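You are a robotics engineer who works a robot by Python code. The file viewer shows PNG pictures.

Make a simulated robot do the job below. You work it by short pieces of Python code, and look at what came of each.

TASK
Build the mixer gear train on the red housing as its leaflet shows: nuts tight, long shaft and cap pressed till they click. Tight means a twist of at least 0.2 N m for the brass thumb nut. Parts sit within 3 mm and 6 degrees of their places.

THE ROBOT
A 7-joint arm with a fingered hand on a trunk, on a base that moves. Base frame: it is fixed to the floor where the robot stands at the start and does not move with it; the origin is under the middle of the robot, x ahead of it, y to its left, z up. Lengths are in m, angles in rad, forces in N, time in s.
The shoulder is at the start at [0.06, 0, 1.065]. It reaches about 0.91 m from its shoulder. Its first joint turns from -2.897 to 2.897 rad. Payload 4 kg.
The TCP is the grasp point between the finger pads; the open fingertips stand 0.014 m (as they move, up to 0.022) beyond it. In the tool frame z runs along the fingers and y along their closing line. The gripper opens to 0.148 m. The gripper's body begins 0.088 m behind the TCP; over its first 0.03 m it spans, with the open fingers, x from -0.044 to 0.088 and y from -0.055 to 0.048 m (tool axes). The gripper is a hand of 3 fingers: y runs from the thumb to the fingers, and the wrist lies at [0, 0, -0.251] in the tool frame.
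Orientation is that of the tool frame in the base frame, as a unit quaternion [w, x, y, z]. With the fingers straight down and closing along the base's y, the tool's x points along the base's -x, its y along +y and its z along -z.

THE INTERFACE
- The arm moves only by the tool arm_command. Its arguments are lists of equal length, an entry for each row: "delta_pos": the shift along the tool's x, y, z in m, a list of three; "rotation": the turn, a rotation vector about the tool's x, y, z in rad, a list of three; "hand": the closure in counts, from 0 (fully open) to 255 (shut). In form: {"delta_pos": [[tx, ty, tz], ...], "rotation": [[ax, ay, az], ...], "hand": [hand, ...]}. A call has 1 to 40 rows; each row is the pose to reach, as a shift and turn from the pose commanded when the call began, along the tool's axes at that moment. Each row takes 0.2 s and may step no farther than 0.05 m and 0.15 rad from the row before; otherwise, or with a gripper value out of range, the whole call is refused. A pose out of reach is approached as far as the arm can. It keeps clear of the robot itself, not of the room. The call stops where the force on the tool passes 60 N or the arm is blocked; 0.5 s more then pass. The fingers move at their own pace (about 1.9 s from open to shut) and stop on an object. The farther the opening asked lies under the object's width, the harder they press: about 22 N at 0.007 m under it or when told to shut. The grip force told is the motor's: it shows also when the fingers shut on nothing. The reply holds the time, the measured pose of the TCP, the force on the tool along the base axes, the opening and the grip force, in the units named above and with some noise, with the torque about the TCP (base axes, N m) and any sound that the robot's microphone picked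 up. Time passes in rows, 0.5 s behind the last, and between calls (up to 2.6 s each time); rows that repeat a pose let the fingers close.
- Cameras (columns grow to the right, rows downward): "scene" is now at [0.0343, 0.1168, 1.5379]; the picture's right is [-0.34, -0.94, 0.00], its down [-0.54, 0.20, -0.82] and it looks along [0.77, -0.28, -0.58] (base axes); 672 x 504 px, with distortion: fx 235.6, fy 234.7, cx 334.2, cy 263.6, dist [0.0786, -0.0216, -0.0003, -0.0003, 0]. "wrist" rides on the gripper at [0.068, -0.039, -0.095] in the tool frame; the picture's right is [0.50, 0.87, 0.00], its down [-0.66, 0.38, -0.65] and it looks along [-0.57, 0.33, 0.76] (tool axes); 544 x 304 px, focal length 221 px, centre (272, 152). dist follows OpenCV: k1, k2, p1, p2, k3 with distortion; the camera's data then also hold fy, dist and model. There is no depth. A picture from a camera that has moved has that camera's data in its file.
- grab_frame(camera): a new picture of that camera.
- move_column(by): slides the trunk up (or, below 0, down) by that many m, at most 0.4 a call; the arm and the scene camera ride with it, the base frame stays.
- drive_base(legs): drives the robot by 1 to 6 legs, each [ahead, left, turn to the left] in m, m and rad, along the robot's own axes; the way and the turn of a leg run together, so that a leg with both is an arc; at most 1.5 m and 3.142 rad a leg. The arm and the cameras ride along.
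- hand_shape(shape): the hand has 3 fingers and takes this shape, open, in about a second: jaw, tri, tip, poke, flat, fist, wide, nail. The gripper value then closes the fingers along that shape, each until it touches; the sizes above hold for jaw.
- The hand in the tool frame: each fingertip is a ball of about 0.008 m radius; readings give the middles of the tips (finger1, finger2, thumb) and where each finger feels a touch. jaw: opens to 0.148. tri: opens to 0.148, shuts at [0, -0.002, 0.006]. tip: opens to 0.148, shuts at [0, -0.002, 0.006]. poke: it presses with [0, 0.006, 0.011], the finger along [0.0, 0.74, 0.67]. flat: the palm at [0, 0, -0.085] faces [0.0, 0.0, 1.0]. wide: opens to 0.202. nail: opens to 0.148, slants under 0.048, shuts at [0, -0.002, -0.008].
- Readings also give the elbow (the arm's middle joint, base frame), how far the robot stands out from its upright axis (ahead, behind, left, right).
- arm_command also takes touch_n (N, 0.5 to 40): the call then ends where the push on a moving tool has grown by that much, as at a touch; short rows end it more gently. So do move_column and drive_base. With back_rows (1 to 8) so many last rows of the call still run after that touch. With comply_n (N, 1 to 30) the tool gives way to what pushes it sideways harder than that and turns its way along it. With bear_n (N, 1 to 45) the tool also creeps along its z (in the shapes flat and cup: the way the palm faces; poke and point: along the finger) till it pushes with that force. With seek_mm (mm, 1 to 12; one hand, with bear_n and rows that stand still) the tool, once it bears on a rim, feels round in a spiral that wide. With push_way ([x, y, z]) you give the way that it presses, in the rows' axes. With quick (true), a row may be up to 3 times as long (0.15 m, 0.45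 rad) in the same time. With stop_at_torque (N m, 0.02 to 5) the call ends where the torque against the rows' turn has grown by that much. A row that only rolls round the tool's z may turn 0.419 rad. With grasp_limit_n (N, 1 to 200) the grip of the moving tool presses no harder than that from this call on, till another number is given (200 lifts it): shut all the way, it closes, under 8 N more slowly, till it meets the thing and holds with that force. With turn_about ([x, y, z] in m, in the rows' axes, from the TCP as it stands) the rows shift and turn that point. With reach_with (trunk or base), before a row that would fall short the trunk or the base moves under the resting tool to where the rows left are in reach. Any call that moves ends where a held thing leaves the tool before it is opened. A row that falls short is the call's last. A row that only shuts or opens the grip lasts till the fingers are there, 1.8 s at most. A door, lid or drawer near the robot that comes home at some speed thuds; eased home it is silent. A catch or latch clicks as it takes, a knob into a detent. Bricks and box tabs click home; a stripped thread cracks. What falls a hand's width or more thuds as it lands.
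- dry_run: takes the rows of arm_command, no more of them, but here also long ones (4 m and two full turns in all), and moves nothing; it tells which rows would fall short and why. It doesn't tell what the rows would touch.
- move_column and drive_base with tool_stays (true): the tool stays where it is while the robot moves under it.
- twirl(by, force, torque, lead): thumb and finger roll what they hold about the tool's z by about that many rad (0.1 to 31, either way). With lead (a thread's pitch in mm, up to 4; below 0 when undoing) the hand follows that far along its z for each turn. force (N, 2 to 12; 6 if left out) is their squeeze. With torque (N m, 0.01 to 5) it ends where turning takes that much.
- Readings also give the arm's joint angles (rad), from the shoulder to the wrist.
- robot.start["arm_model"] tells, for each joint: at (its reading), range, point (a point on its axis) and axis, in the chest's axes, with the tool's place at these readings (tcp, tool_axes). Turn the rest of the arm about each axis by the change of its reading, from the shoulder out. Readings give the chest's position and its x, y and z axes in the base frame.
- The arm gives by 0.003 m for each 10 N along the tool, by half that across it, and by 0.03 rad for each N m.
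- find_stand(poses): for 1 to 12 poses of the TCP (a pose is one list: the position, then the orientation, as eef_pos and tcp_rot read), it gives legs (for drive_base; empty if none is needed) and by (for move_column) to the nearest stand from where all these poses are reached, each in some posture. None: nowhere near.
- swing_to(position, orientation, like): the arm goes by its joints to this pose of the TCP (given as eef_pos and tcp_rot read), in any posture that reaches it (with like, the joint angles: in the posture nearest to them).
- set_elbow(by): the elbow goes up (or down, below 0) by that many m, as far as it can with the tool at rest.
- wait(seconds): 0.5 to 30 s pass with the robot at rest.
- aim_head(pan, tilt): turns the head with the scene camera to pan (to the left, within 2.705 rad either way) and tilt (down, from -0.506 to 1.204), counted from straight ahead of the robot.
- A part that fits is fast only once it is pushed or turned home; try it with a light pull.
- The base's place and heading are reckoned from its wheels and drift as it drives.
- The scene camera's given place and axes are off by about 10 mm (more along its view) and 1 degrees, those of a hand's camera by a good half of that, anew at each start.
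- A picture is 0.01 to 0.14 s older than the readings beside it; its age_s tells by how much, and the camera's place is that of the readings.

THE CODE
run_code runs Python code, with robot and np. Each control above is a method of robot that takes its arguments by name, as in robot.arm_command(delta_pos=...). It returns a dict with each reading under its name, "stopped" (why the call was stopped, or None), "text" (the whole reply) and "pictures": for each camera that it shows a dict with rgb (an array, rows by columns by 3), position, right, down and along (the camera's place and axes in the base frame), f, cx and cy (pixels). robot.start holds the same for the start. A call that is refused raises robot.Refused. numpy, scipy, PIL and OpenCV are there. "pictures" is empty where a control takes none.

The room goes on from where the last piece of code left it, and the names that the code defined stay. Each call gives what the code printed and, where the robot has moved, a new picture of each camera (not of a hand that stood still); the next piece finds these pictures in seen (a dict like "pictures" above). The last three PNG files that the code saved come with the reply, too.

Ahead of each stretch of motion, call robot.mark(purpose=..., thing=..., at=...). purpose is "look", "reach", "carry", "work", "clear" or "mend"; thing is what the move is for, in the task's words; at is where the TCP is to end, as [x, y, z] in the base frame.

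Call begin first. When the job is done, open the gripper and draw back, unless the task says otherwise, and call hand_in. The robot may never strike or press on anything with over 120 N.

Request:
begin()

```text
The code runs in /workdir/runs/start0.
t: 0.0
eef_pos: [0.2816, -0.2654, 1.1268]
tcp_rot: [0.0, 0.0, 1.0, 0.0]
ft_force: [1.2, 0.3, 0.2]
torque: [0.0, 0.0, 0.01]
gripper_width: 0.1477
gripper_force: 0.0
shape: jaw
fingertips: [[0.0711, 0.041, 0.0065], [-0.0715, 0.041, 0.0057], [0.0, -0.0823, 0.0064]]
joint angles: [-0.119, -0.079, -0.939, 1.801, -0.065, 1.386, -2.377]
elbow: [0.0567, -0.0293, 1.4]
trunk travel left (down, up): [-0.5, 0.09]
robot x, y, heading: [0.0009, 0.0004, -0.005]
stands out: [0.364, 0.285, 0.313, 0.356]
chest position: [-0.0005, -0.0005, 1.0649]
chest axes: [[1.0, 0.0, 0.0], [0.0, 1.0, 0.0], [0.0, 0.0, 1.0]]
head pan, tilt: [-0.347, 0.613]
at 0 s; pictures: scene, wrist
```

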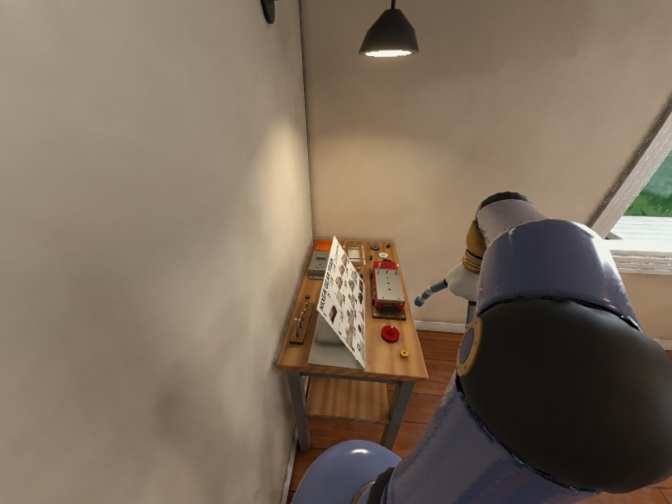

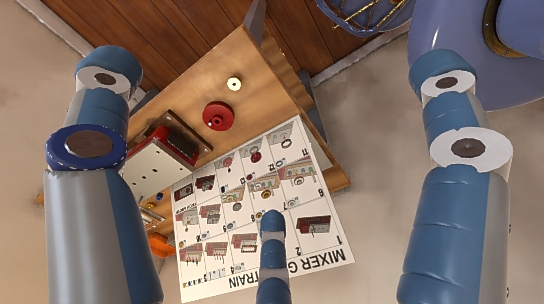

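```python
import numpy as np, cv2, json
from PIL import Image
s=robot.start
for k,v in s.items():
    if k!='pictures': print(k, v)
for k,v in s['pictures'].items():
    print(k,{a:b for a,b in v.items() if a!='rgb'})
im=s['pictures']['scene']['rgb']
Image.fromarray(im[220:400,260:440]).resize((1080,1080),Image.BICUBIC).save('a.png')
Image.fromarray(s['pictures']['wrist']['rgb']).resize((1632,912),Image.BICUBIC).save('b.png')
```

```text
stopped None
text t: 0.0
eef_pos: [0.2816, -0.2654, 1.1268]
tcp_rot: [0.0, 0.0, 1.0, 0.0]
ft_force: [1.2, 0.3, 0.2]
torque: [0.0, 0.0, 0.01]
gripper_width: 0.1477
gripper_force: 0.0
shape: jaw
fingertips: [[0.0711, 0.041, 0.0065], [-0.0715, 0.041, 0.0057], [0.0, -0.0823, 0.0064]]
joint angles: [-0.119, -0.079, -0.939, 1.801, -0.065, 1.386, -2.377]
elbow: [0.0567, -0.0293, 1.4]
trunk travel left (down, up): [-0.5, 0.09]
robot x, y, heading: [0.0009, 0.0004, -0.005]
stands out: [0.364, 0.285, 0.313, 0.356]
chest position: [-0.0005, -0.0005, 1.0649]
chest axes: [[1.0, 0.0, 0.0], [0.0, 1.0, 0.0], [0.0, 0.0, 1.0]]
head pan, tilt: [-0.347, 0.613]
t 0.0
eef_pos [0.2816, -0.2654, 1.1268]
tcp_rot [0.0, 0.0, 1.0, 0.0]
ft_force [1.2, 0.3, 0.2]
torque [0.0, 0.0, 0.01]
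gripper_width 0.1477
gripper_force 0.0
shape jaw
fingertips [[0.0711, 0.041, 0.0065], [-0.0715, 0.041, 0.0057], [0.0, -0.0823, 0.0064]]
joint angles [-0.119, -0.079, -0.939, 1.801, -0.065, 1.386, -2.377]
elbow [0.0567, -0.0293, 1.4]
trunk travel left (down, up) [-0.5, 0.09]
robot x, y, heading [0.0009, 0.0004, -0.005]
stands out [0.364, 0.285, 0.313, 0.356]
chest position [-0.0005, -0.0005, 1.0649]
chest axes [[1.0, 0.0, 0.0], [0.0, 1.0, 0.0], [0.0, 0.0, 1.0]]
head pan, tilt [-0.347, 0.613]
arm_model {'at': [-0.11938, -0.07819, -0.93864, 1.80188, -0.06405, 1.38649, -2.37679], 'range': [[-2.86234, 2.86234], [-1.46608, 2.05949], [-2.56563, 2.56563], [0.03491, 2.56563], [-2.86234, 2.86234], [-2.00713, 2.00713], [-3.00197, 3.00197]], 'point': [[0.06, 0.0, -0.1617], [0.06, 0.0, 0.0002], [0.0522, -0.001, 0.1009], [0.0588, -0.0298, 0.3375], [0.1321, -0.1097, 0.3543], [0.2818, -0.2657, 0.314], [0.2818, -0.2657, 0.244]], 'axis': [[0.0, 0.0, -1.0], [-0.1191, 0.9929, 0.0], [-0.0776, -0.0093, 0.9969], [0.7282, 0.6824, 0.063], [0.6806, -0.7094, -0.1833], [0.7216, 0.6923, 0.0001], [-0.0001, 0.0001, -1.0]], 'slides': [False, False, False, False, False, False, False], 'tcp': [0.2818, -0.2656, 0.0633], 'tool_axes': [[-1.0, 0.0001, 0.0001], [0.0001, 1.0, 0.0001], [-0.0001, 0.0001, -1.0]]}
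scene {'position': array([0.0343, 0.1168, 1.5379]), 'right': array([-0.3397, -0.9405,  0.    ]), 'down': array([-0.5409,  0.1954, -0.8181]), 'along': array([ 0.7694, -0.2779, -0.5751]), 'f': 235.6, 'cx': 334.2, 'cy': 263.6, 'fy': 234.7, 'dist': array([ 0.0786, -0.0216, -0.0003, -0.0003,  0.    ]), 'model': 'radial', 'age_s': 0.031}
wrist {'position': array([ 0.2156, -0.3039,  1.2222]), 'right': array([-0.5002,  0.8659, -0.0011]), 'down': array([0.6546, 0.379 , 0.6541]), 'along': array([ 0.5668,  0.3264, -0.7564]), 'f': 220.9, 'cx': 272.0, 'cy': 152.0, 'age_s': 0.039}
at 0 s; pictures: a.png, b.png
```

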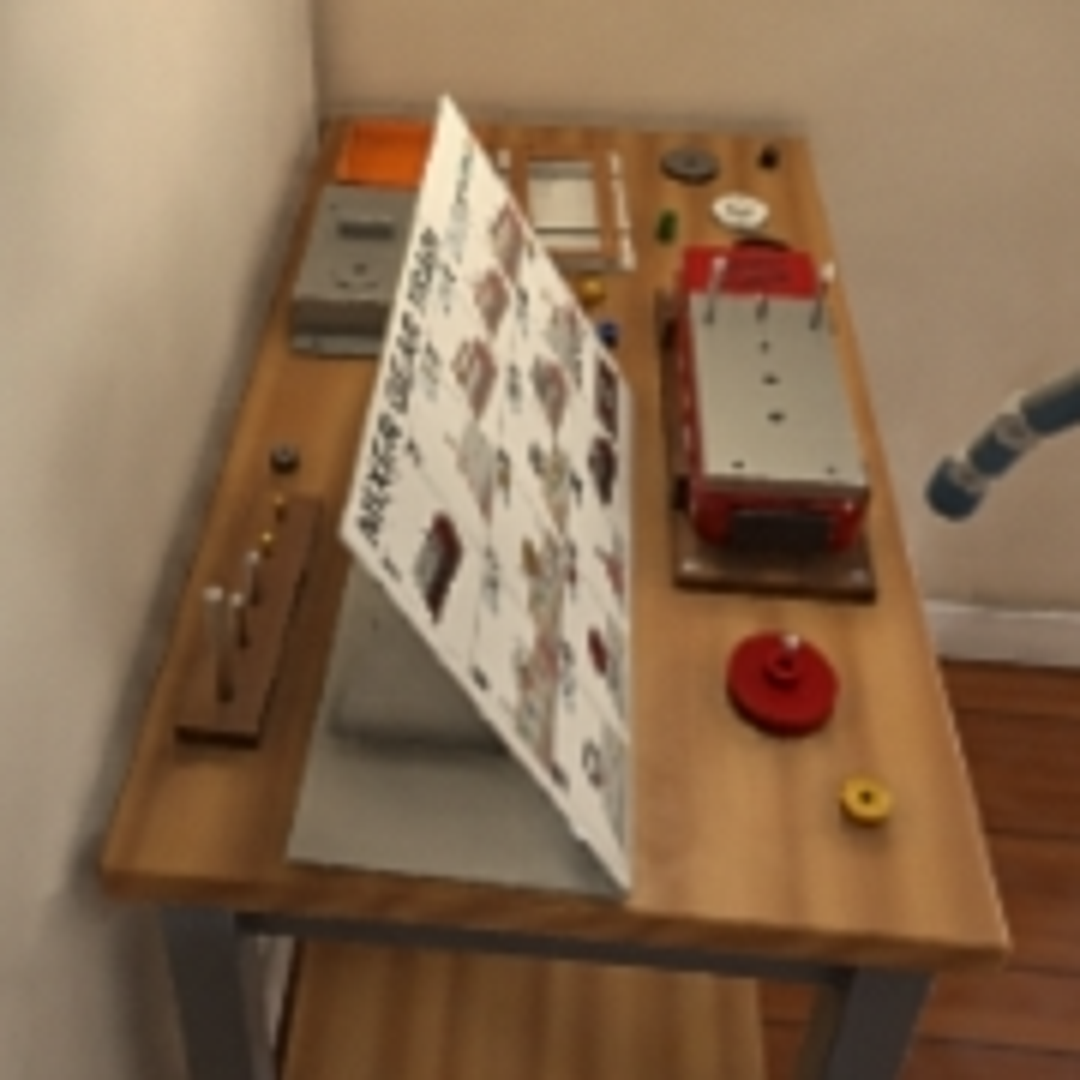

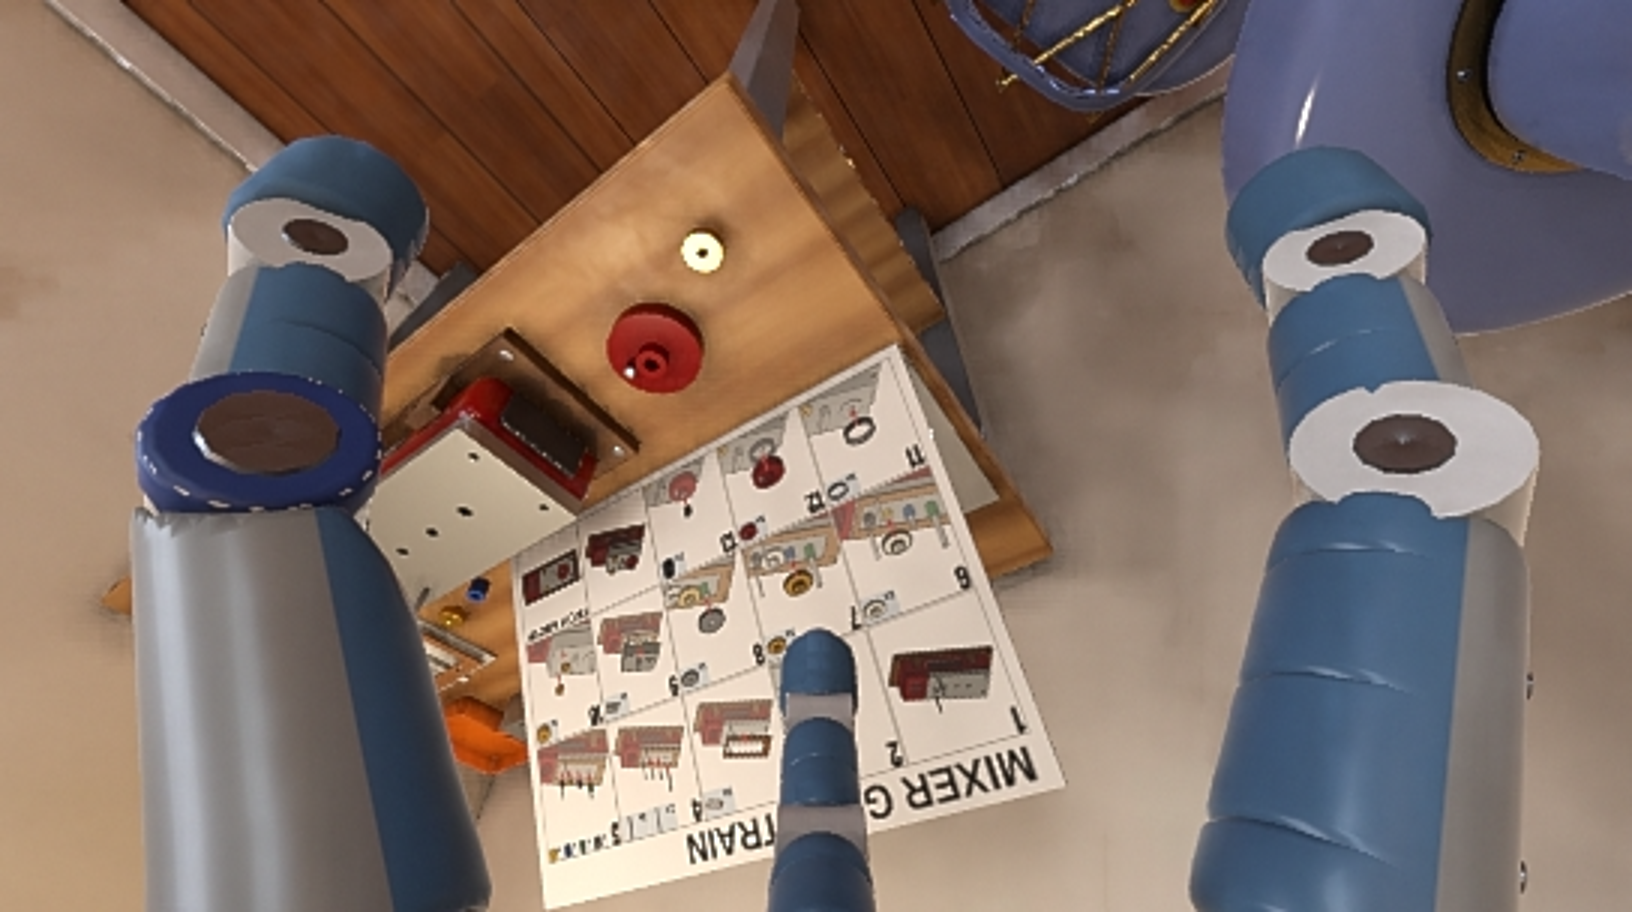

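```python
from scipy.spatial.transform import Rotation as Rot
def q2R(q): return Rot.from_quat([q[1],q[2],q[3],q[0]]).as_matrix()
def R2q(R):
    q=Rot.from_matrix(R).as_quat(); return [float(q[3]),float(q[0]),float(q[1]),float(q[2])]
def camR(c):
    M=np.array([c['right'],c['down'],c['along']],float).T
    u,_,vt=np.linalg.svd(M); return u@vt
def Kd(c):
    K=np.array([[c['f'],0,c['cx']],[0,c.get('fy',c['f']),c['cy']],[0,0,1.]])
    d=np.array(c.get('dist',np.zeros(5)),float)
    return K,d
def ray(c,uv):
    K,d=Kd(c)
    p=cv2.undistortPoints(np.array([[uv]],float),K,d)[0,0]
    v=camR(c)@np.array([p[0],p[1],1.]); return np.array(c['position'],float),v/np.linalg.norm(v)
def onz(c,uv,z):
    o,v=ray(c,uv); return o+v*(z-o[2])/v[2]
def proj(c,P):
    K,d=Kd(c); P=np.atleast_2d(np.array(P,float))
    X=(P-np.array(c['position']))@camR(c)
    return cv2.projectPoints(X,np.zeros(3),np.zeros(3),K,d)[0][:,0]
def tri(obs):
    A=np.zeros((3,3));b=np.zeros(3)
    rs=[ray(c,uv) for c,uv in obs]
    for o,v in rs:
        M=np.eye(3)-np.outer(v,v);A+=M;b+=M@o
    P=np.linalg.solve(A,b)
    return P,[round(float(np.linalg.norm(np.cross(P-o,v))),4) for o,v in rs]
np.set_printoptions(precision=4,suppress=True,linewidth=150)
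S0=s['pictures']['scene'];W0=s['pictures']['wrist']
def sa(x,y): return (260+x/6-0.5,220+y/6-0.5)
def wb(x,y): return (x/3-0.5,y/3-0.5)
pairs={'nut':((866,795),(702,252)),'red':((783,667),(652,363)),'corner_fr':((1008,945),(730,75)),'corner_bl':((105,870),(1050,550)),
'leaf_bl':((630,890),(897,345)),'leaf_tl':((342,535),(1066,787)),'leaf_tr':((445,97),(543,908)),'hole1':((776,416),(464,511)),'h_a':((738,465),(543,507)),'h_b':((832,470),(473,456)),'blue':((608,333),(478,590)),'yel':((590,290),(452,617))}
for k,(a,b) in pairs.items(): print(k,*tri([(S0,sa(*a)),(W0,wb(*b))]))
```

```text
nut [ 0.4156 -0.2783  0.8119] [0.0064, 0.0064]
red [ 0.5074 -0.2772  0.8173] [0.0053, 0.0053]
corner_fr [ 0.3181 -0.3038  0.8046] [0.0087, 0.0087]
corner_bl [0.5332 0.1405 0.7915] [0.0042, 0.0042]
leaf_bl [ 0.4115 -0.127   0.8066] [0.0058, 0.0058]
leaf_tl [0.4791 0.0075 1.0636] [0.0025, 0.0025]
leaf_tr [ 0.8733 -0.1832  1.0558] [0.0017, 0.0017]
hole1 [ 0.6684 -0.3585  0.8684] [0.0043, 0.0043]
h_a [ 0.6307 -0.307   0.8709] [0.0042, 0.0042]
h_b [ 0.6048 -0.3634  0.8711] [0.0046, 0.0046]
blue [ 0.8845 -0.3347  0.7898] [0.0053, 0.0053]
yel [ 0.9538 -0.3497  0.7853] [0.0044, 0.0044]
at 0 s; pictures: none, as the robot has not moved
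```

```python
for k,p in {'fr':(1008,945),'bl':(105,870),'far_front':(806,135),'far_back':(325,120),'rack0':(220,720),'rack1':(295,505),'ring':(285,458),'cover':(350,270),'tray':(385,150),'gasket':(565,205),'gray':(690,163),'black':(768,158),'white':(740,211),'green':(668,228)}.items():
    print(k,onz(S0,sa(*p),0.795))
robot.mark(purpose='look',thing='floor in front of the bench',at=[0.2816,-0.2654,1.1268])
r=robot.aim_head(pan=-1.5,tilt=0.85)
print(r['text'])
```

```text
fr [ 0.3308 -0.3079  0.795 ]
bl [0.5359 0.1403 0.795 ]
far_front [ 1.1234 -0.6741  0.795 ]
far_back [ 1.3265 -0.21    0.795 ]
rack0 [0.6115 0.0591 0.795 ]
rack1 [ 0.7769 -0.032   0.795 ]
ring [ 0.8283 -0.0376  0.795 ]
cover [ 1.0505 -0.1554  0.795 ]
tray [ 1.2446 -0.251   0.795 ]
gasket [ 1.0847 -0.3833  0.795 ]
gray [ 1.1141 -0.5343  0.795 ]
black [ 1.0958 -0.6132  0.795 ]
white [ 1.0175 -0.537   0.795 ]
green [ 1.0144 -0.4585  0.795 ]
t: 1.8
eef_pos: [0.2815, -0.2654, 1.1268]
tcp_rot: [0.0, 0.0, 1.0, 0.0]
ft_force: [0.4, 0.0, 0.5]
torque: [0.04, 0.02, 0.03]
gripper_width: 0.1477
gripper_force: 0.0
shape: jaw
fingertips: [[0.0711, 0.041, 0.0065], [-0.0715, 0.041, 0.0057], [0.0, -0.0823, 0.0064]]
joint angles: [-0.119, -0.079, -0.939, 1.801, -0.065, 1.386, -2.377]
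elbow: [0.0567, -0.0293, 1.4]
trunk travel left (down, up): [-0.5, 0.09]
robot x, y, heading: [0.0009, 0.0004, -0.005]
stands out: [0.364, 0.285, 0.32, 0.357]
chest position: [-0.0005, -0.0005, 1.0649]
chest axes: [[1.0, 0.0, 0.0], [0.0, 1.0, 0.0], [0.0, 0.0, 1.0]]
head pan, tilt: [-1.499, 0.848]
at 2 s; pictures: scene, wrist
```

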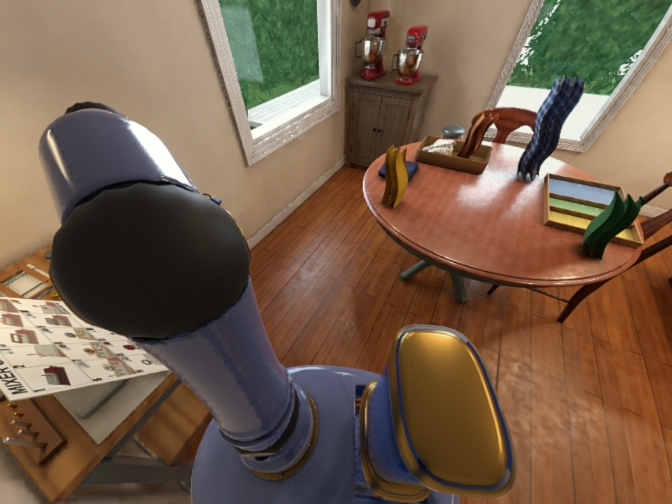

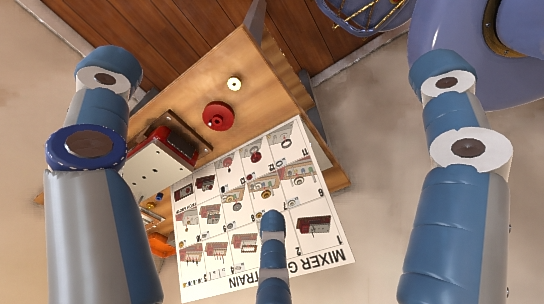

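```python
S1=seen['scene']
Image.fromarray(S1['rgb']).resize((1344,1008),Image.BICUBIC).save('a.png')
rim=[(363,185),(370,210),(395,238),(440,262),(490,277),(560,283),(610,275),(640,250),(380,158)]
for z in (0.72,0.76):
    P=np.array([onz(S1,p,z) for p in rim])
    A=np.c_[2*P[:,:2],np.ones(len(P))];x=np.linalg.lstsq(A,(P[:,:2]**2).sum(1),rcond=None)[0]
    print(z,x[:2],np.sqrt(x[2]+x[0]**2+x[1]**2)); print(P)
for p in [(402,278),(462,300),(490,293),(560,322),(250,250),(345,165)]: print(p,onz(S1,p,0))
```

```text
0.72 [-0.8267 -1.2786] 0.693704538617418
[[-0.1364 -1.3086  0.72  ]
 [-0.174  -1.0498  0.72  ]
 [-0.2909 -0.8262  0.72  ]
 [-0.4734 -0.6792  0.72  ]
 [-0.6567 -0.6078  0.72  ]
 [-0.9131 -0.5969  0.72  ]
 [-1.127  -0.6543  0.72  ]
 [-1.3462 -0.8128  0.72  ]
 [-0.2605 -1.6797  0.72  ]]
0.76 [-0.7878 -1.2112] 0.6588231036146591
[[-0.1322 -1.2397  0.76  ]
 [-0.1679 -0.9939  0.76  ]
 [-0.279  -0.7815  0.76  ]
 [-0.4523 -0.6418  0.76  ]
 [-0.6264 -0.5741  0.76  ]
 [-0.8698 -0.5637  0.76  ]
 [-1.073  -0.6182  0.76  ]
 [-1.2812 -0.7687  0.76  ]
 [-0.2501 -1.5921  0.76  ]]
(402, 278) [-0.5154 -1.1522  0.    ]
(462, 300) [-0.9269 -0.9766  0.    ]
(490, 293) [-1.1478 -1.0572  0.    ]
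(560, 322) [-1.5142 -0.852  -0.    ]
(250, 250) [ 0.8046 -1.3758  0.    ]
(345, 165) [ 0.0254 -3.0302  0.    ]
at 2 s; pictures: a.png
```

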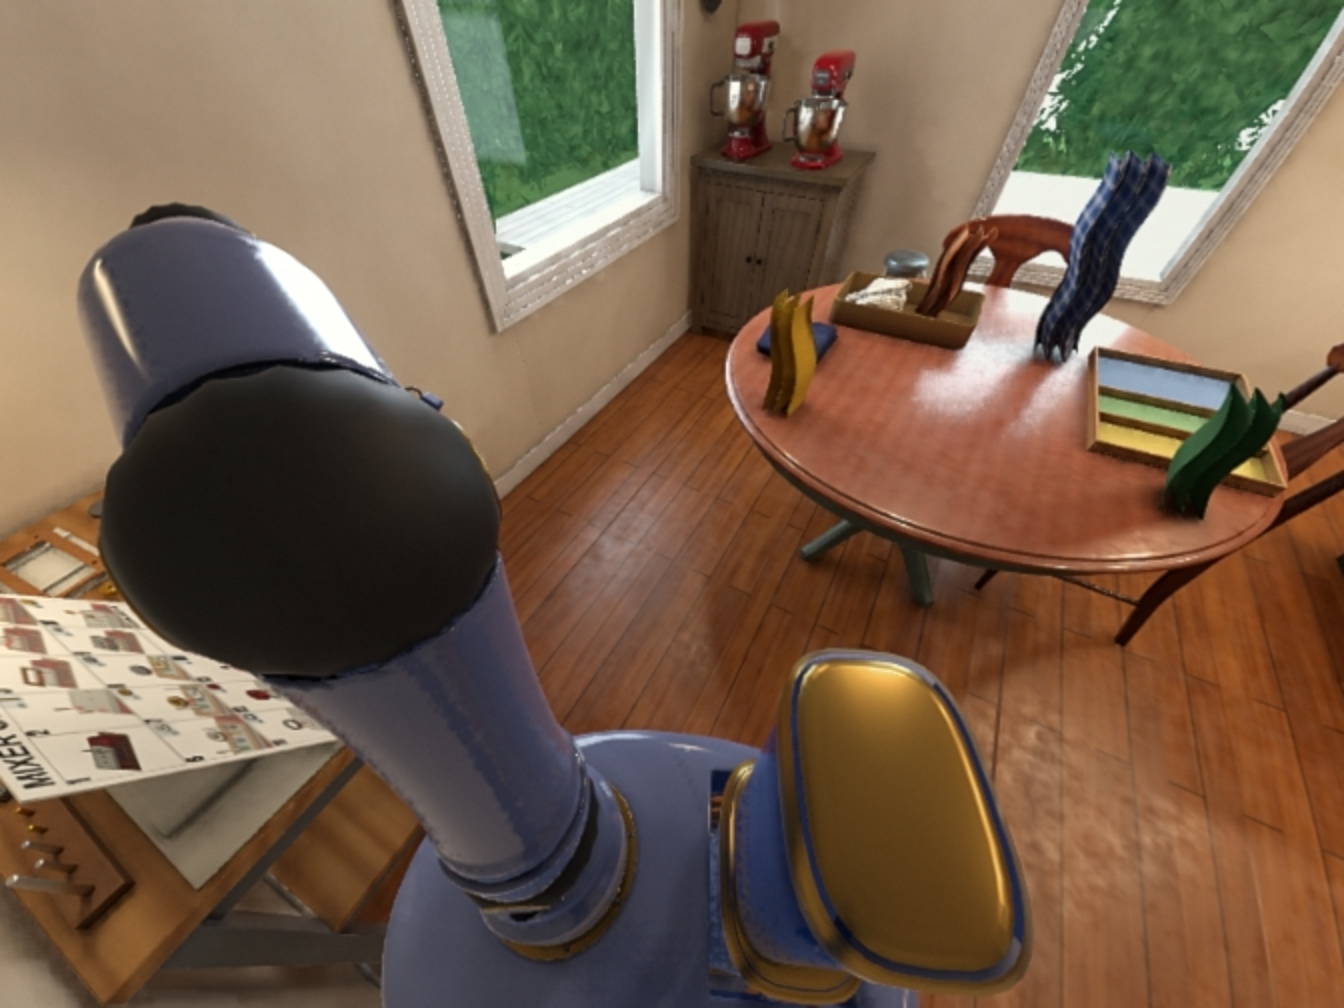

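```python
last=r
LOG=[]
def upd(r):
    global last
    last=r; return r
def pose(r=None):
    r=r or last
    return np.array(r['eef_pos'],float),q2R(r['tcp_rot'])
def brief(r=None):
    r=r or last
    print('t',r['t'],'pos',r['eef_pos'],'F',r['ft_force'],'T',r['torque'],'w',r['gripper_width'],'gf',r['gripper_force'],'stop',r['stopped'])
    std=('t:','eef_pos','tcp_rot','ft_force','torque','gripper_','shape','fingertips','joint angles','elbow','trunk travel','robot x','stands out','chest','head pan')
    for l in r['text'].split('\n'):
        if not l.startswith(std): print('   |',l)
HAND=0
from scipy.spatial.transform import Slerp
from scipy.interpolate import PchipInterpolator
def plan(wps,v=0.04,w=0.12,start=None,h0=None,minrows=1,ease=True):
    """wps: list of (pos,R,hand). smooth rows through the waypoints."""
    p0,R0=start or pose(); h0=HAND if h0 is None else h0
    P=[p0];Rs=[R0];H=[h0]
    for p,R,h in wps:
        P.append(np.array(p,float));Rs.append(Rs[-1] if R is None else R);H.append(H[-1] if h is None else h)
    d=[max(np.linalg.norm(P[i+1]-P[i])/v,np.linalg.norm(Rot.from_matrix(Rs[i].T@Rs[i+1]).as_rotvec())/w,abs(H[i+1]-H[i])/28.,1e-3) for i in range(len(wps))]
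    T=np.r_[0,np.cumsum(d)]
    fp=PchipInterpolator(T,np.array(P)) if len(P)>2 else (lambda t:P[0]+(P[1]-P[0])*t/T[-1])
    sl=Slerp(T,Rot.from_matrix(np.array(Rs)))
    n=max(minrows,int(np.ceil(T[-1]+(1.0 if ease and T[-1]>2 else 0))))
    while True:
        if ease and n>=4:
            wt=np.ones(n);wt[0]=wt[-1]=0.45
        else: wt=np.ones(n)
        ts=np.cumsum(wt)/wt.sum()*T[-1]; ts[-1]=T[-1]; ts=np.minimum(ts,T[-1])
        ps=np.array([fp(t) for t in ts]);rs=sl(ts).as_matrix();hs=np.interp(ts,T,H)
        pp=np.vstack([p0,ps]);rr=[R0]+list(rs)
        if np.linalg.norm(np.diff(pp,axis=0),axis=1).max()<0.049 and max(np.linalg.norm(Rot.from_matrix(rr[i].T@rr[i+1]).as_rotvec()) for i in range(n))<0.147: break
        n+=1
    return list(ps),list(rs),list(hs)
def rows(ps,rs,hs,start=None):
    p0,R0=start or pose()
    return dict(delta_pos=[(R0.T@(p-p0)).tolist() for p in ps],rotation=[Rot.from_matrix(R0.T@R).as_rotvec().tolist() for R in rs],hand=[int(round(h)) for h in hs])
def send(ps,rs,hs,**kw):
    global HAND
    while len(ps):
        r=upd(robot.arm_command(**rows(ps[:40],rs[:40],hs[:40]),**kw)); HAND=int(round(hs[:40][-1]))
        if r['stopped']: break
        ps,rs,hs=ps[40:],rs[40:],hs[40:]
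    brief(r); return r
def go(wps,v=0.04,w=0.12,hold=0,minrows=1,**kw):
    ps,rs,hs=plan(wps,v,w,minrows=minrows)
    ps+= [ps[-1]]*hold; rs+=[rs[-1]]*hold; hs+=[hs[-1]]*hold
    return send(ps,rs,hs,**kw)
def dry(wps,**k):
    ps,rs,hs=plan(wps,**k)
    if len(ps)>40:
        i=np.linspace(0,len(ps)-1,40).round().astype(int); ps=[ps[j] for j in i];rs=[rs[j] for j in i];hs=[hs[j] for j in i]
    r=robot.dry_run(**rows(ps,rs,hs)); print(r['text']); return r
# camera in the tool frame
p0,R0=pose(s)
CP=R0.T@(W0['position']-p0); CR=R0.T@camR(W0); print(CP,CR)
O=np.array([0.331,-0.308,0]);ang=np.radians(-25.3)
U=np.array([np.cos(ang),np.sin(ang),0]);V=np.array([-np.sin(ang),np.cos(ang),0]);Z=np.array([0,0,1.])
def B(u,v,z): return O+u*U+v*V+z*Z
def toB(P): P=np.array(P)-O; return np.stack([P@U,P@V,P[...,2]],-1)
def cam_pose(cpos,along):
    a=np.array(along,float);a/=np.linalg.norm(a)
    dn=Z-a*(Z@a);dn/=np.linalg.norm(dn)   # picture's down is the world's up
    C=np.array([np.cross(dn,a),dn,a]).T
    R=C@CR.T
    return cpos-R@CP,R
nl=-0.866*V+0.5*Z
cpos=B(0.12,0.198+0.5*0.15,0.805+0.866*0.15)+0.225*nl
pt,Rt=cam_pose(cpos,-nl)
print(pt,toB(pt),Rt)
for t in s['fingertips']:
    q=pt+Rt@np.array(t); print(toB(q),(q-B(0,0.198,0.805))@nl)
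dry([(pt,Rt,0)])
```

```text
[ 0.066  -0.0385 -0.0954] [[ 0.5002 -0.6546 -0.5668]
 [ 0.8659  0.379   0.3264]
 [ 0.0011 -0.6541  0.7564]]
[ 0.5167 -0.1949  0.9823] [0.1196 0.1816 0.9823] [[-0.8019 -0.5811  0.1392]
 [-0.5259  0.797   0.297 ]
 [-0.2835  0.165  -0.9447]]
[0.0485 0.1449 0.9628] 0.12485274860710285
[0.1198 0.2614 1.004 ] 0.04463206097640759
[0.1908 0.1449 0.9627] 0.12487769987429186
every row is in reach
fingertips at the last pose, as now bent (base frame): [[0.437, -0.198, 0.965], [0.551, -0.123, 1.005], [0.565, -0.259, 0.964]]
at 2 s; pictures: scene, wrist
```

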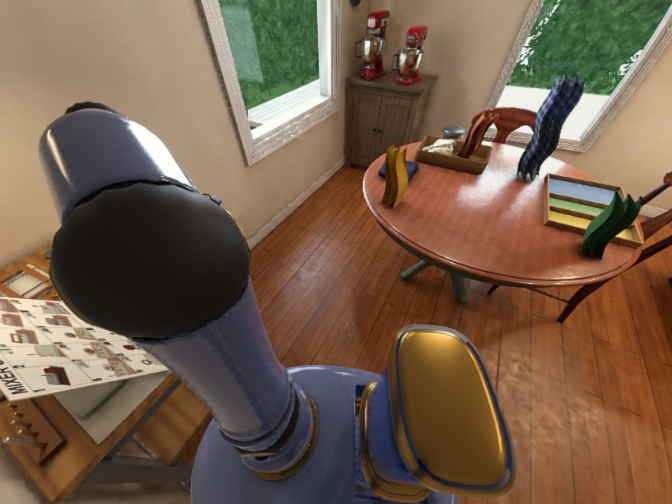

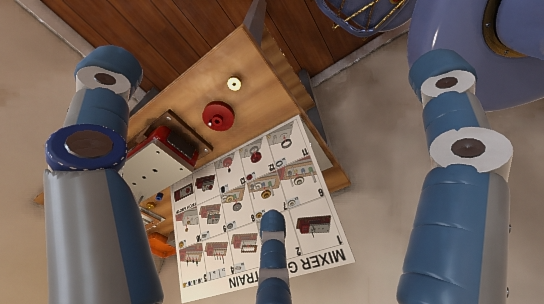

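```python
robot.mark(purpose='look',thing='leaflet',at=pt.tolist())
r=go([(pt,Rt,0)])
def avg(cam='wrist',n=6):
    fs=[robot.grab_frame(camera=cam) for i in range(n)]
    fs=[f['pictures'][cam] if 'pictures' in f else f for f in fs]
    c=dict(fs[-1]); c['rgb']=np.mean([f['rgb'].astype(float) for f in fs],0)
    c['position']=np.mean([f['position'] for f in fs],0)
    for k in('right','down','along'): c[k]=np.mean([f[k] for f in fs],0)
    return c
def show(c,name='a.png',box=None,k=3,rot=False,gamma=1.0):
    im=c['rgb'] if isinstance(c,dict) else c
    if box: im=im[box[1]:box[3],box[0]:box[2]]
    im=255*(np.clip(im,0,255)/255.)**gamma
    im=cv2.resize(im.astype(np.float32),None,fx=k,fy=k,interpolation=cv2.INTER_LANCZOS4 if k>1 else cv2.INTER_AREA)
    if rot: im=im[::-1,::-1]
    Image.fromarray(np.clip(im,0,255).astype(np.uint8)).save(name)
L1=avg(); show(L1,'a.png',box=(100,0,440,304),k=4,rot=True)
```

```text
t 4.0 pos [0.5167, -0.1958, 0.9827] F [0.0, -0.6, -0.8] T [0.0, -0.01, 0.0] w 0.1477 gf 0.0 stop None
   | joints allow a turn about the tool's z of: [6.283, 0.0]
at 4 s; pictures: scene, wrist, a.png
```

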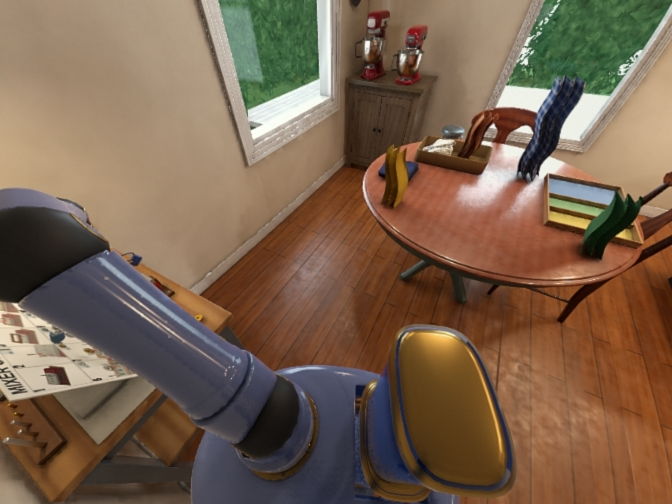

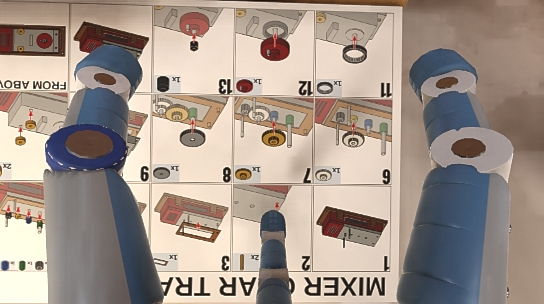

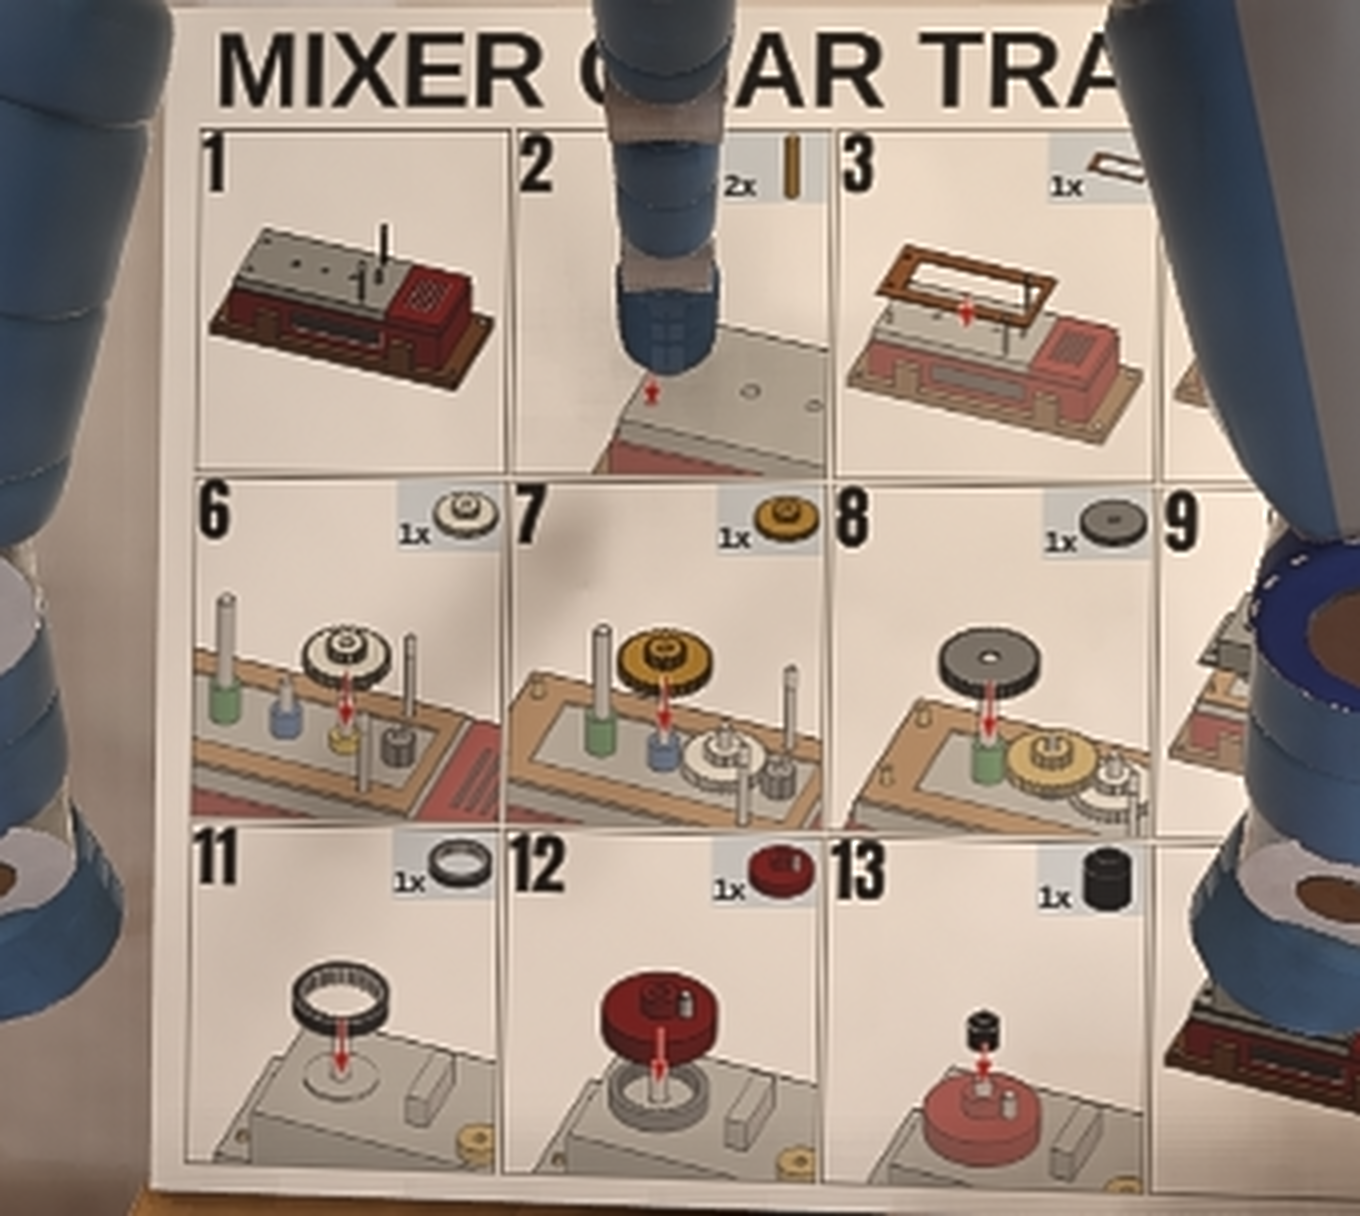

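```python
print(last['text'])
def lf(u,s_): return B(u,0.198+0.5*s_,0.805+0.866*s_)
for du,uc in ((0.0,0.30),(0.04,0.28),(0.08,0.24),(0.1,0.22)):
    cpos=lf(uc,0.16)+0.225*nl
    pt,Rt=cam_pose(cpos,lf(uc+du,0.17)-cpos)
    print(du,uc,toB(pt),[round(float((pt+Rt@np.array(t)-B(0,0.198,0.805))@nl),3) for t in s['fingertips']])
    dry([(pt,Rt,0)])
```

```text
t: 4.0
eef_pos: [0.5167, -0.1958, 0.9827]
tcp_rot: [0.11, -0.295, 0.941, 0.122]
ft_force: [0.0, -0.6, -0.8]
torque: [0.0, -0.01, 0.0]
gripper_width: 0.1477
gripper_force: 0.0
shape: jaw
fingertips: [[0.0711, 0.041, 0.0065], [-0.0715, 0.041, 0.0057], [0.0, -0.0823, 0.0064]]
joint angles: [0.361, 0.536, -0.291, 1.539, 0.508, 1.201, -3.009]
elbow: [0.2466, -0.0808, 1.3359]
joints allow a turn about the tool's z of: [6.283, 0.0]
trunk travel left (down, up): [-0.5, 0.09]
robot x, y, heading: [0.0009, 0.0004, -0.005]
stands out: [0.578, 0.285, 0.32, 0.331]
chest position: [-0.0004, -0.0004, 1.0648]
chest axes: [[1.0, 0.0, -0.0001], [0.0, 1.0, -0.0001], [0.0001, 0.0001, 1.0]]
head pan, tilt: [-1.499, 0.848]
0.0 0.3 [0.2996 0.1894 0.9957] [0.123, 0.047, 0.123]
would fall short: row 5, 6 (row 5: the arm is stretched; short by 0.019 m and 0.0 rad; no clear posture reaches the last pose from here; it does with the base 0.1 m ahead and 0.0 to the left; it does with the tool turned by [-0.419, -0.262, -0.175] rad about the base axes; with reach_with the robot looks for a place from which the rows are in reach)
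fingertips at the last pose, as now bent (base frame): [[0.603, -0.266, 0.976], [0.716, -0.194, 1.022], [0.732, -0.327, 0.976]]
0.04 0.28 [0.3005 0.1879 0.9965] [0.112, 0.051, 0.136]
would fall short: row 5, 6 (row 5: the arm is stretched; short by 0.003 m and 0.0 rad; no clear posture reaches the last pose from here; it does with the base 0.1 m ahead and 0.0 to the left; it does with the tool turned by [-0.087, -0.227, -0.105] rad about the base axes; with reach_with the robot looks for a place from which the rows are in reach)
fingertips at the last pose, as now bent (base frame): [[0.605, -0.252, 0.977], [0.73, -0.204, 1.023], [0.719, -0.337, 0.977]]
0.08 0.24 [0.2797 0.1836 0.9988] [0.104, 0.061, 0.149]
every row is in reach
fingertips at the last pose, as now bent (base frame): [[0.588, -0.233, 0.978], [0.719, -0.209, 1.027], [0.685, -0.337, 0.978]]
0.1 0.22 [0.2683 0.1807 1.0004] [0.101, 0.067, 0.156]
every row is in reach
fingertips at the last pose, as now bent (base frame): [[0.58, -0.224, 0.979], [0.712, -0.212, 1.03], [0.667, -0.336, 0.979]]
at 4 s; pictures: scene, wrist
```

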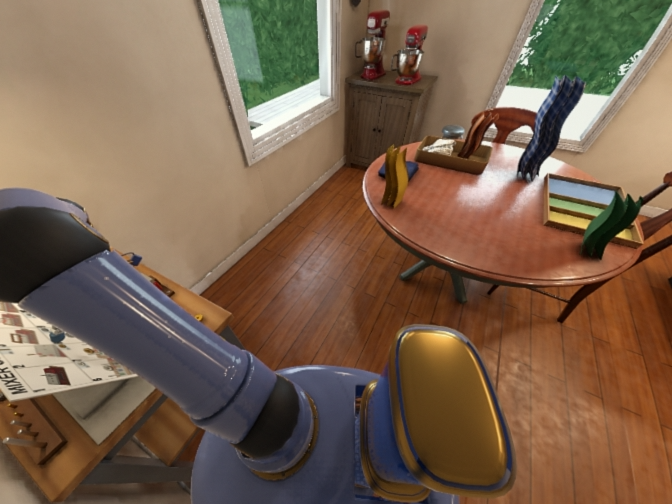

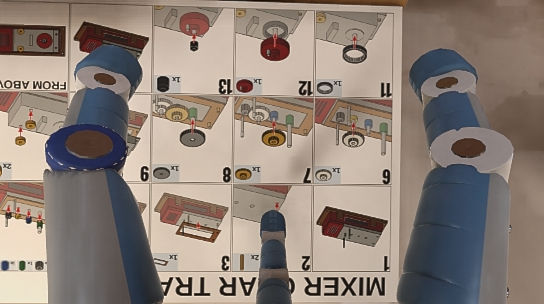

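```python
cpos=lf(0.255,0.205)+0.215*nl
pt,Rt=cam_pose(cpos,lf(0.325,0.205)-cpos)
print([round(float((pt+Rt@np.array(t)-B(0,0.198,0.805))@nl),3) for t in s['fingertips']])
d=dry([(pt,Rt,0)])
if 'every row' in d['text']:
    robot.mark(purpose='look',thing='leaflet',at=pt.tolist())
    r=go([(pt,Rt,0)])
    L2=avg(); show(L2,'a.png',box=(100,0,440,304),k=4,rot=True)
```

```text
[0.096, 0.046, 0.139]
would fall short: row 6 (row 6: the arm is stretched; short by 0.004 m and 0.0 rad; the last pose is in reach with the trunk moved by 0.05 m; with reach_with the robot looks for a place from which the rows are in reach)
fingertips at the last pose, as now bent (base frame): [[0.61, -0.214, 1.009], [0.742, -0.185, 1.053], [0.709, -0.316, 1.009]]
at 4 s; pictures: scene, wrist
```

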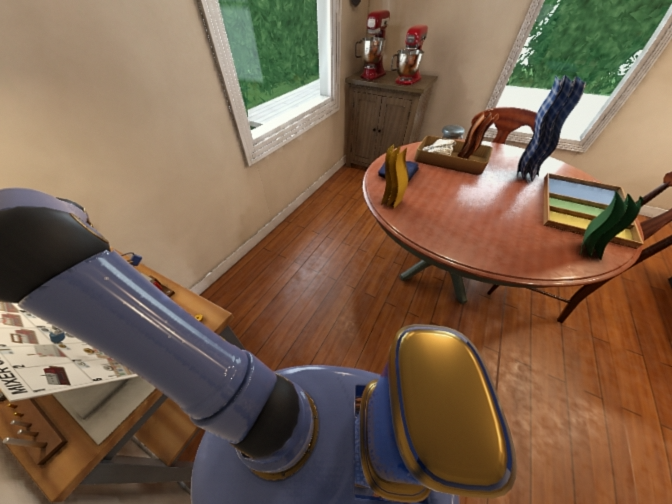

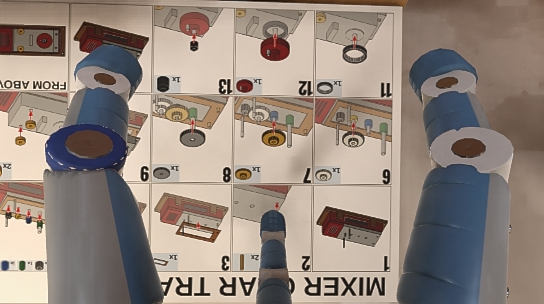

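```python
cpos=lf(0.24,0.195)+0.21*nl
pt,Rt=cam_pose(cpos,lf(0.32,0.20)-cpos)
print([round(float((pt+Rt@np.array(t)-B(0,0.198,0.805))@nl),3) for t in s['fingertips']])
d=dry([(pt,Rt,0)])
if 'every row' in d['text']:
    robot.mark(purpose='look',thing='leaflet',at=pt.tolist())
    r=go([(pt,Rt,0)])
    L2=avg(); show(L2,'a.png',box=(100,0,440,304),k=4,rot=True)
```

```text
[0.088, 0.046, 0.137]
every row is in reach
fingertips at the last pose, as now bent (base frame): [[0.603, -0.207, 1.0], [0.736, -0.186, 1.048], [0.697, -0.314, 1.0]]
t 5.7 pos [0.6763, -0.2368, 1.0199] F [1.2, 0.3, 0.2] T [0.02, -0.05, 0.0] w 0.1477 gf 0.1 stop None
   | joints allow a turn about the tool's z of: [5.411, -0.698]
at 6 s; pictures: scene, wrist, a.png
```

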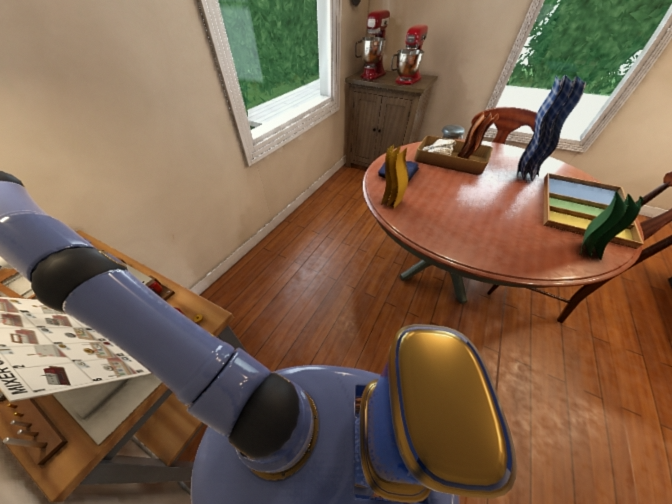

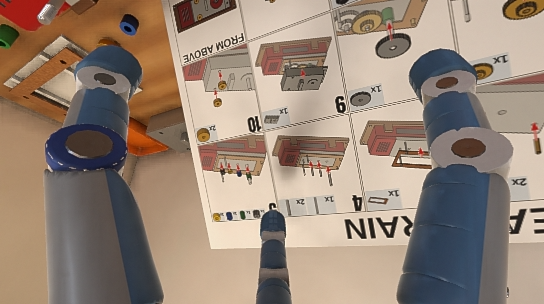

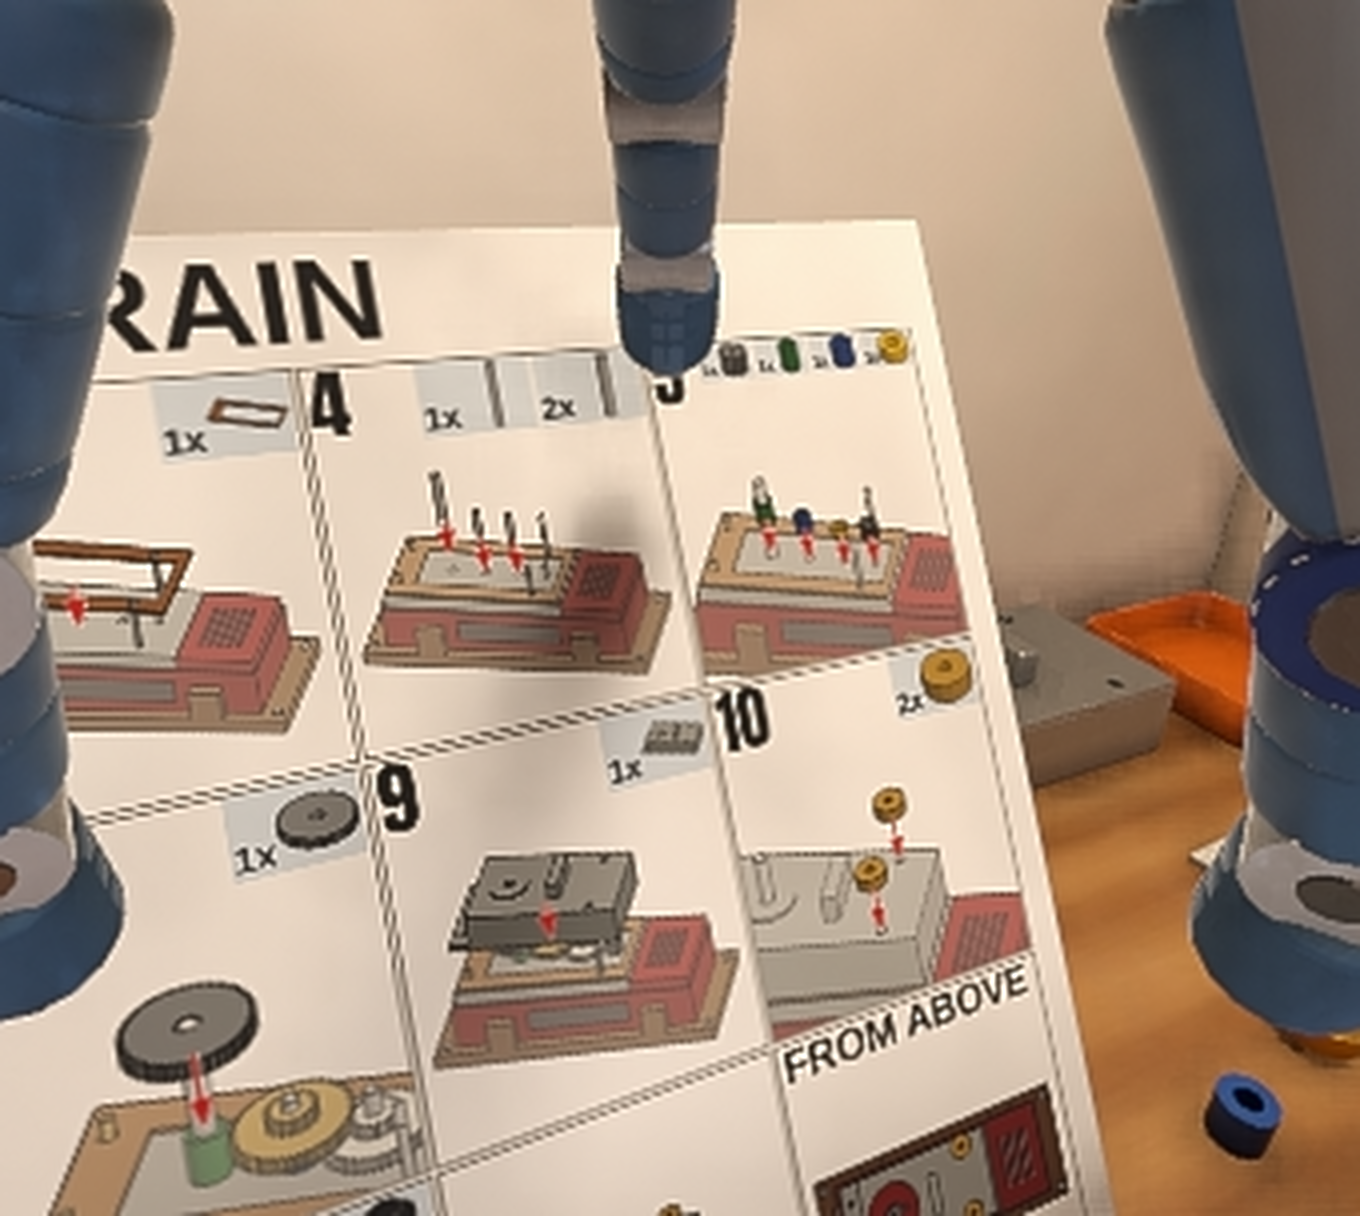

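```python
print(last['text'])
print('S1',S1['position'],toB(S1['position']))
print('robot',toB([0,0,0]))
for n,p in {'bb1':(948,258),'bb2':(1220,95),'bb3':(1100,150)}.items(): print(n,toB(onz(W0,wb(*p),0.0)))
for p in [(190,490),(205,420),(300,367),(345,366),(375,372)]: print('chest',onz(S1,p,0.9))
for p in [(950,10),(1000,80),(1080,108),(1150,100),(1225,60)]: print('base',onz(W0,wb(*p),0.1),onz(W0,wb(*p),0.3))
for p in [(1225,100),(1235,200),(1400,330),(1460,332),(1630,292)]: print('chestW',onz(W0,wb(*p),0.8),onz(W0,wb(*p),0.9))
for p in [(1230,30),(1100,130),(1008,945),(105,870)]: pass
show(S0,'a.png',box=(250,330,450,504),k=5,gamma=0.7)
show(W0,'b.png',box=(220,0,460,200),k=5,gamma=0.7)
show(S1,'c.png',box=(0,280,260,504),k=5,gamma=0.7)
```

```text
t: 5.7
eef_pos: [0.6763, -0.2368, 1.0199]
tcp_rot: [0.16, -0.096, 0.976, 0.116]
ft_force: [1.2, 0.3, 0.2]
torque: [0.02, -0.05, 0.0]
gripper_width: 0.1477
gripper_force: 0.1
shape: jaw
fingertips: [[0.0711, 0.041, 0.0065], [-0.0715, 0.041, 0.0057], [0.0, -0.0823, 0.0064]]
joint angles: [0.415, 0.977, -0.284, 0.635, 0.621, 1.45, -2.377]
elbow: [0.3299, -0.1302, 1.2233]
joints allow a turn about the tool's z of: [5.411, -0.698]
trunk travel left (down, up): [-0.5, 0.09]
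robot x, y, heading: [0.0009, 0.0004, -0.005]
stands out: [0.749, 0.285, 0.32, 0.362]
chest position: [-0.0003, -0.0005, 1.0649]
chest axes: [[1.0, 0.0, -0.0002], [0.0, 1.0, 0.0], [0.0002, 0.0, 1.0]]
head pan, tilt: [-1.499, 0.848]
S1 [-0.0537  0.0629  1.5155] [-0.5063  0.1709  1.5155]
robot [-0.4309  0.137   0.    ]
bb1 [-0.0015  0.5466  0.    ]
bb2 [-0.5025  0.5492  0.    ]
bb3 [-0.3101  0.5205  0.    ]
chest [0.2073 0.0915 0.9   ]
chest [ 0.2282 -0.0122  0.9   ]
chest [ 0.0452 -0.1293  0.9   ]
chest [-0.0661 -0.1394  0.9   ]
chest [-0.1397 -0.1312  0.9   ]
base [ 0.2388 -0.0757  0.1   ] [ 0.2347 -0.1164  0.3   ]
base [0.2714 0.0429 0.1   ] [ 0.2615 -0.0189  0.3   ]
base [0.2395 0.1743 0.1   ] [0.2352 0.0891 0.3   ]
base [0.1779 0.2587 0.1   ] [0.1846 0.1585 0.3   ]
base [0.0853 0.3127 0.1   ] [0.1086 0.2028 0.3   ]
chestW [ 0.1799 -0.055   0.8   ] [ 0.1883 -0.1139  0.9   ]
chestW [ 0.2145 -0.0013  0.8   ] [ 0.2147 -0.073   0.9   ]
chestW [0.2162 0.1811 0.8   ] [0.216  0.0662 0.9   ]
chestW [0.1954 0.2202 0.8   ] [0.2002 0.0961 0.9   ]
chestW [0.1194 0.2889 0.8   ] [0.1422 0.1485 0.9   ]
at 6 s; pictures: a.png, b.png, c.png
```

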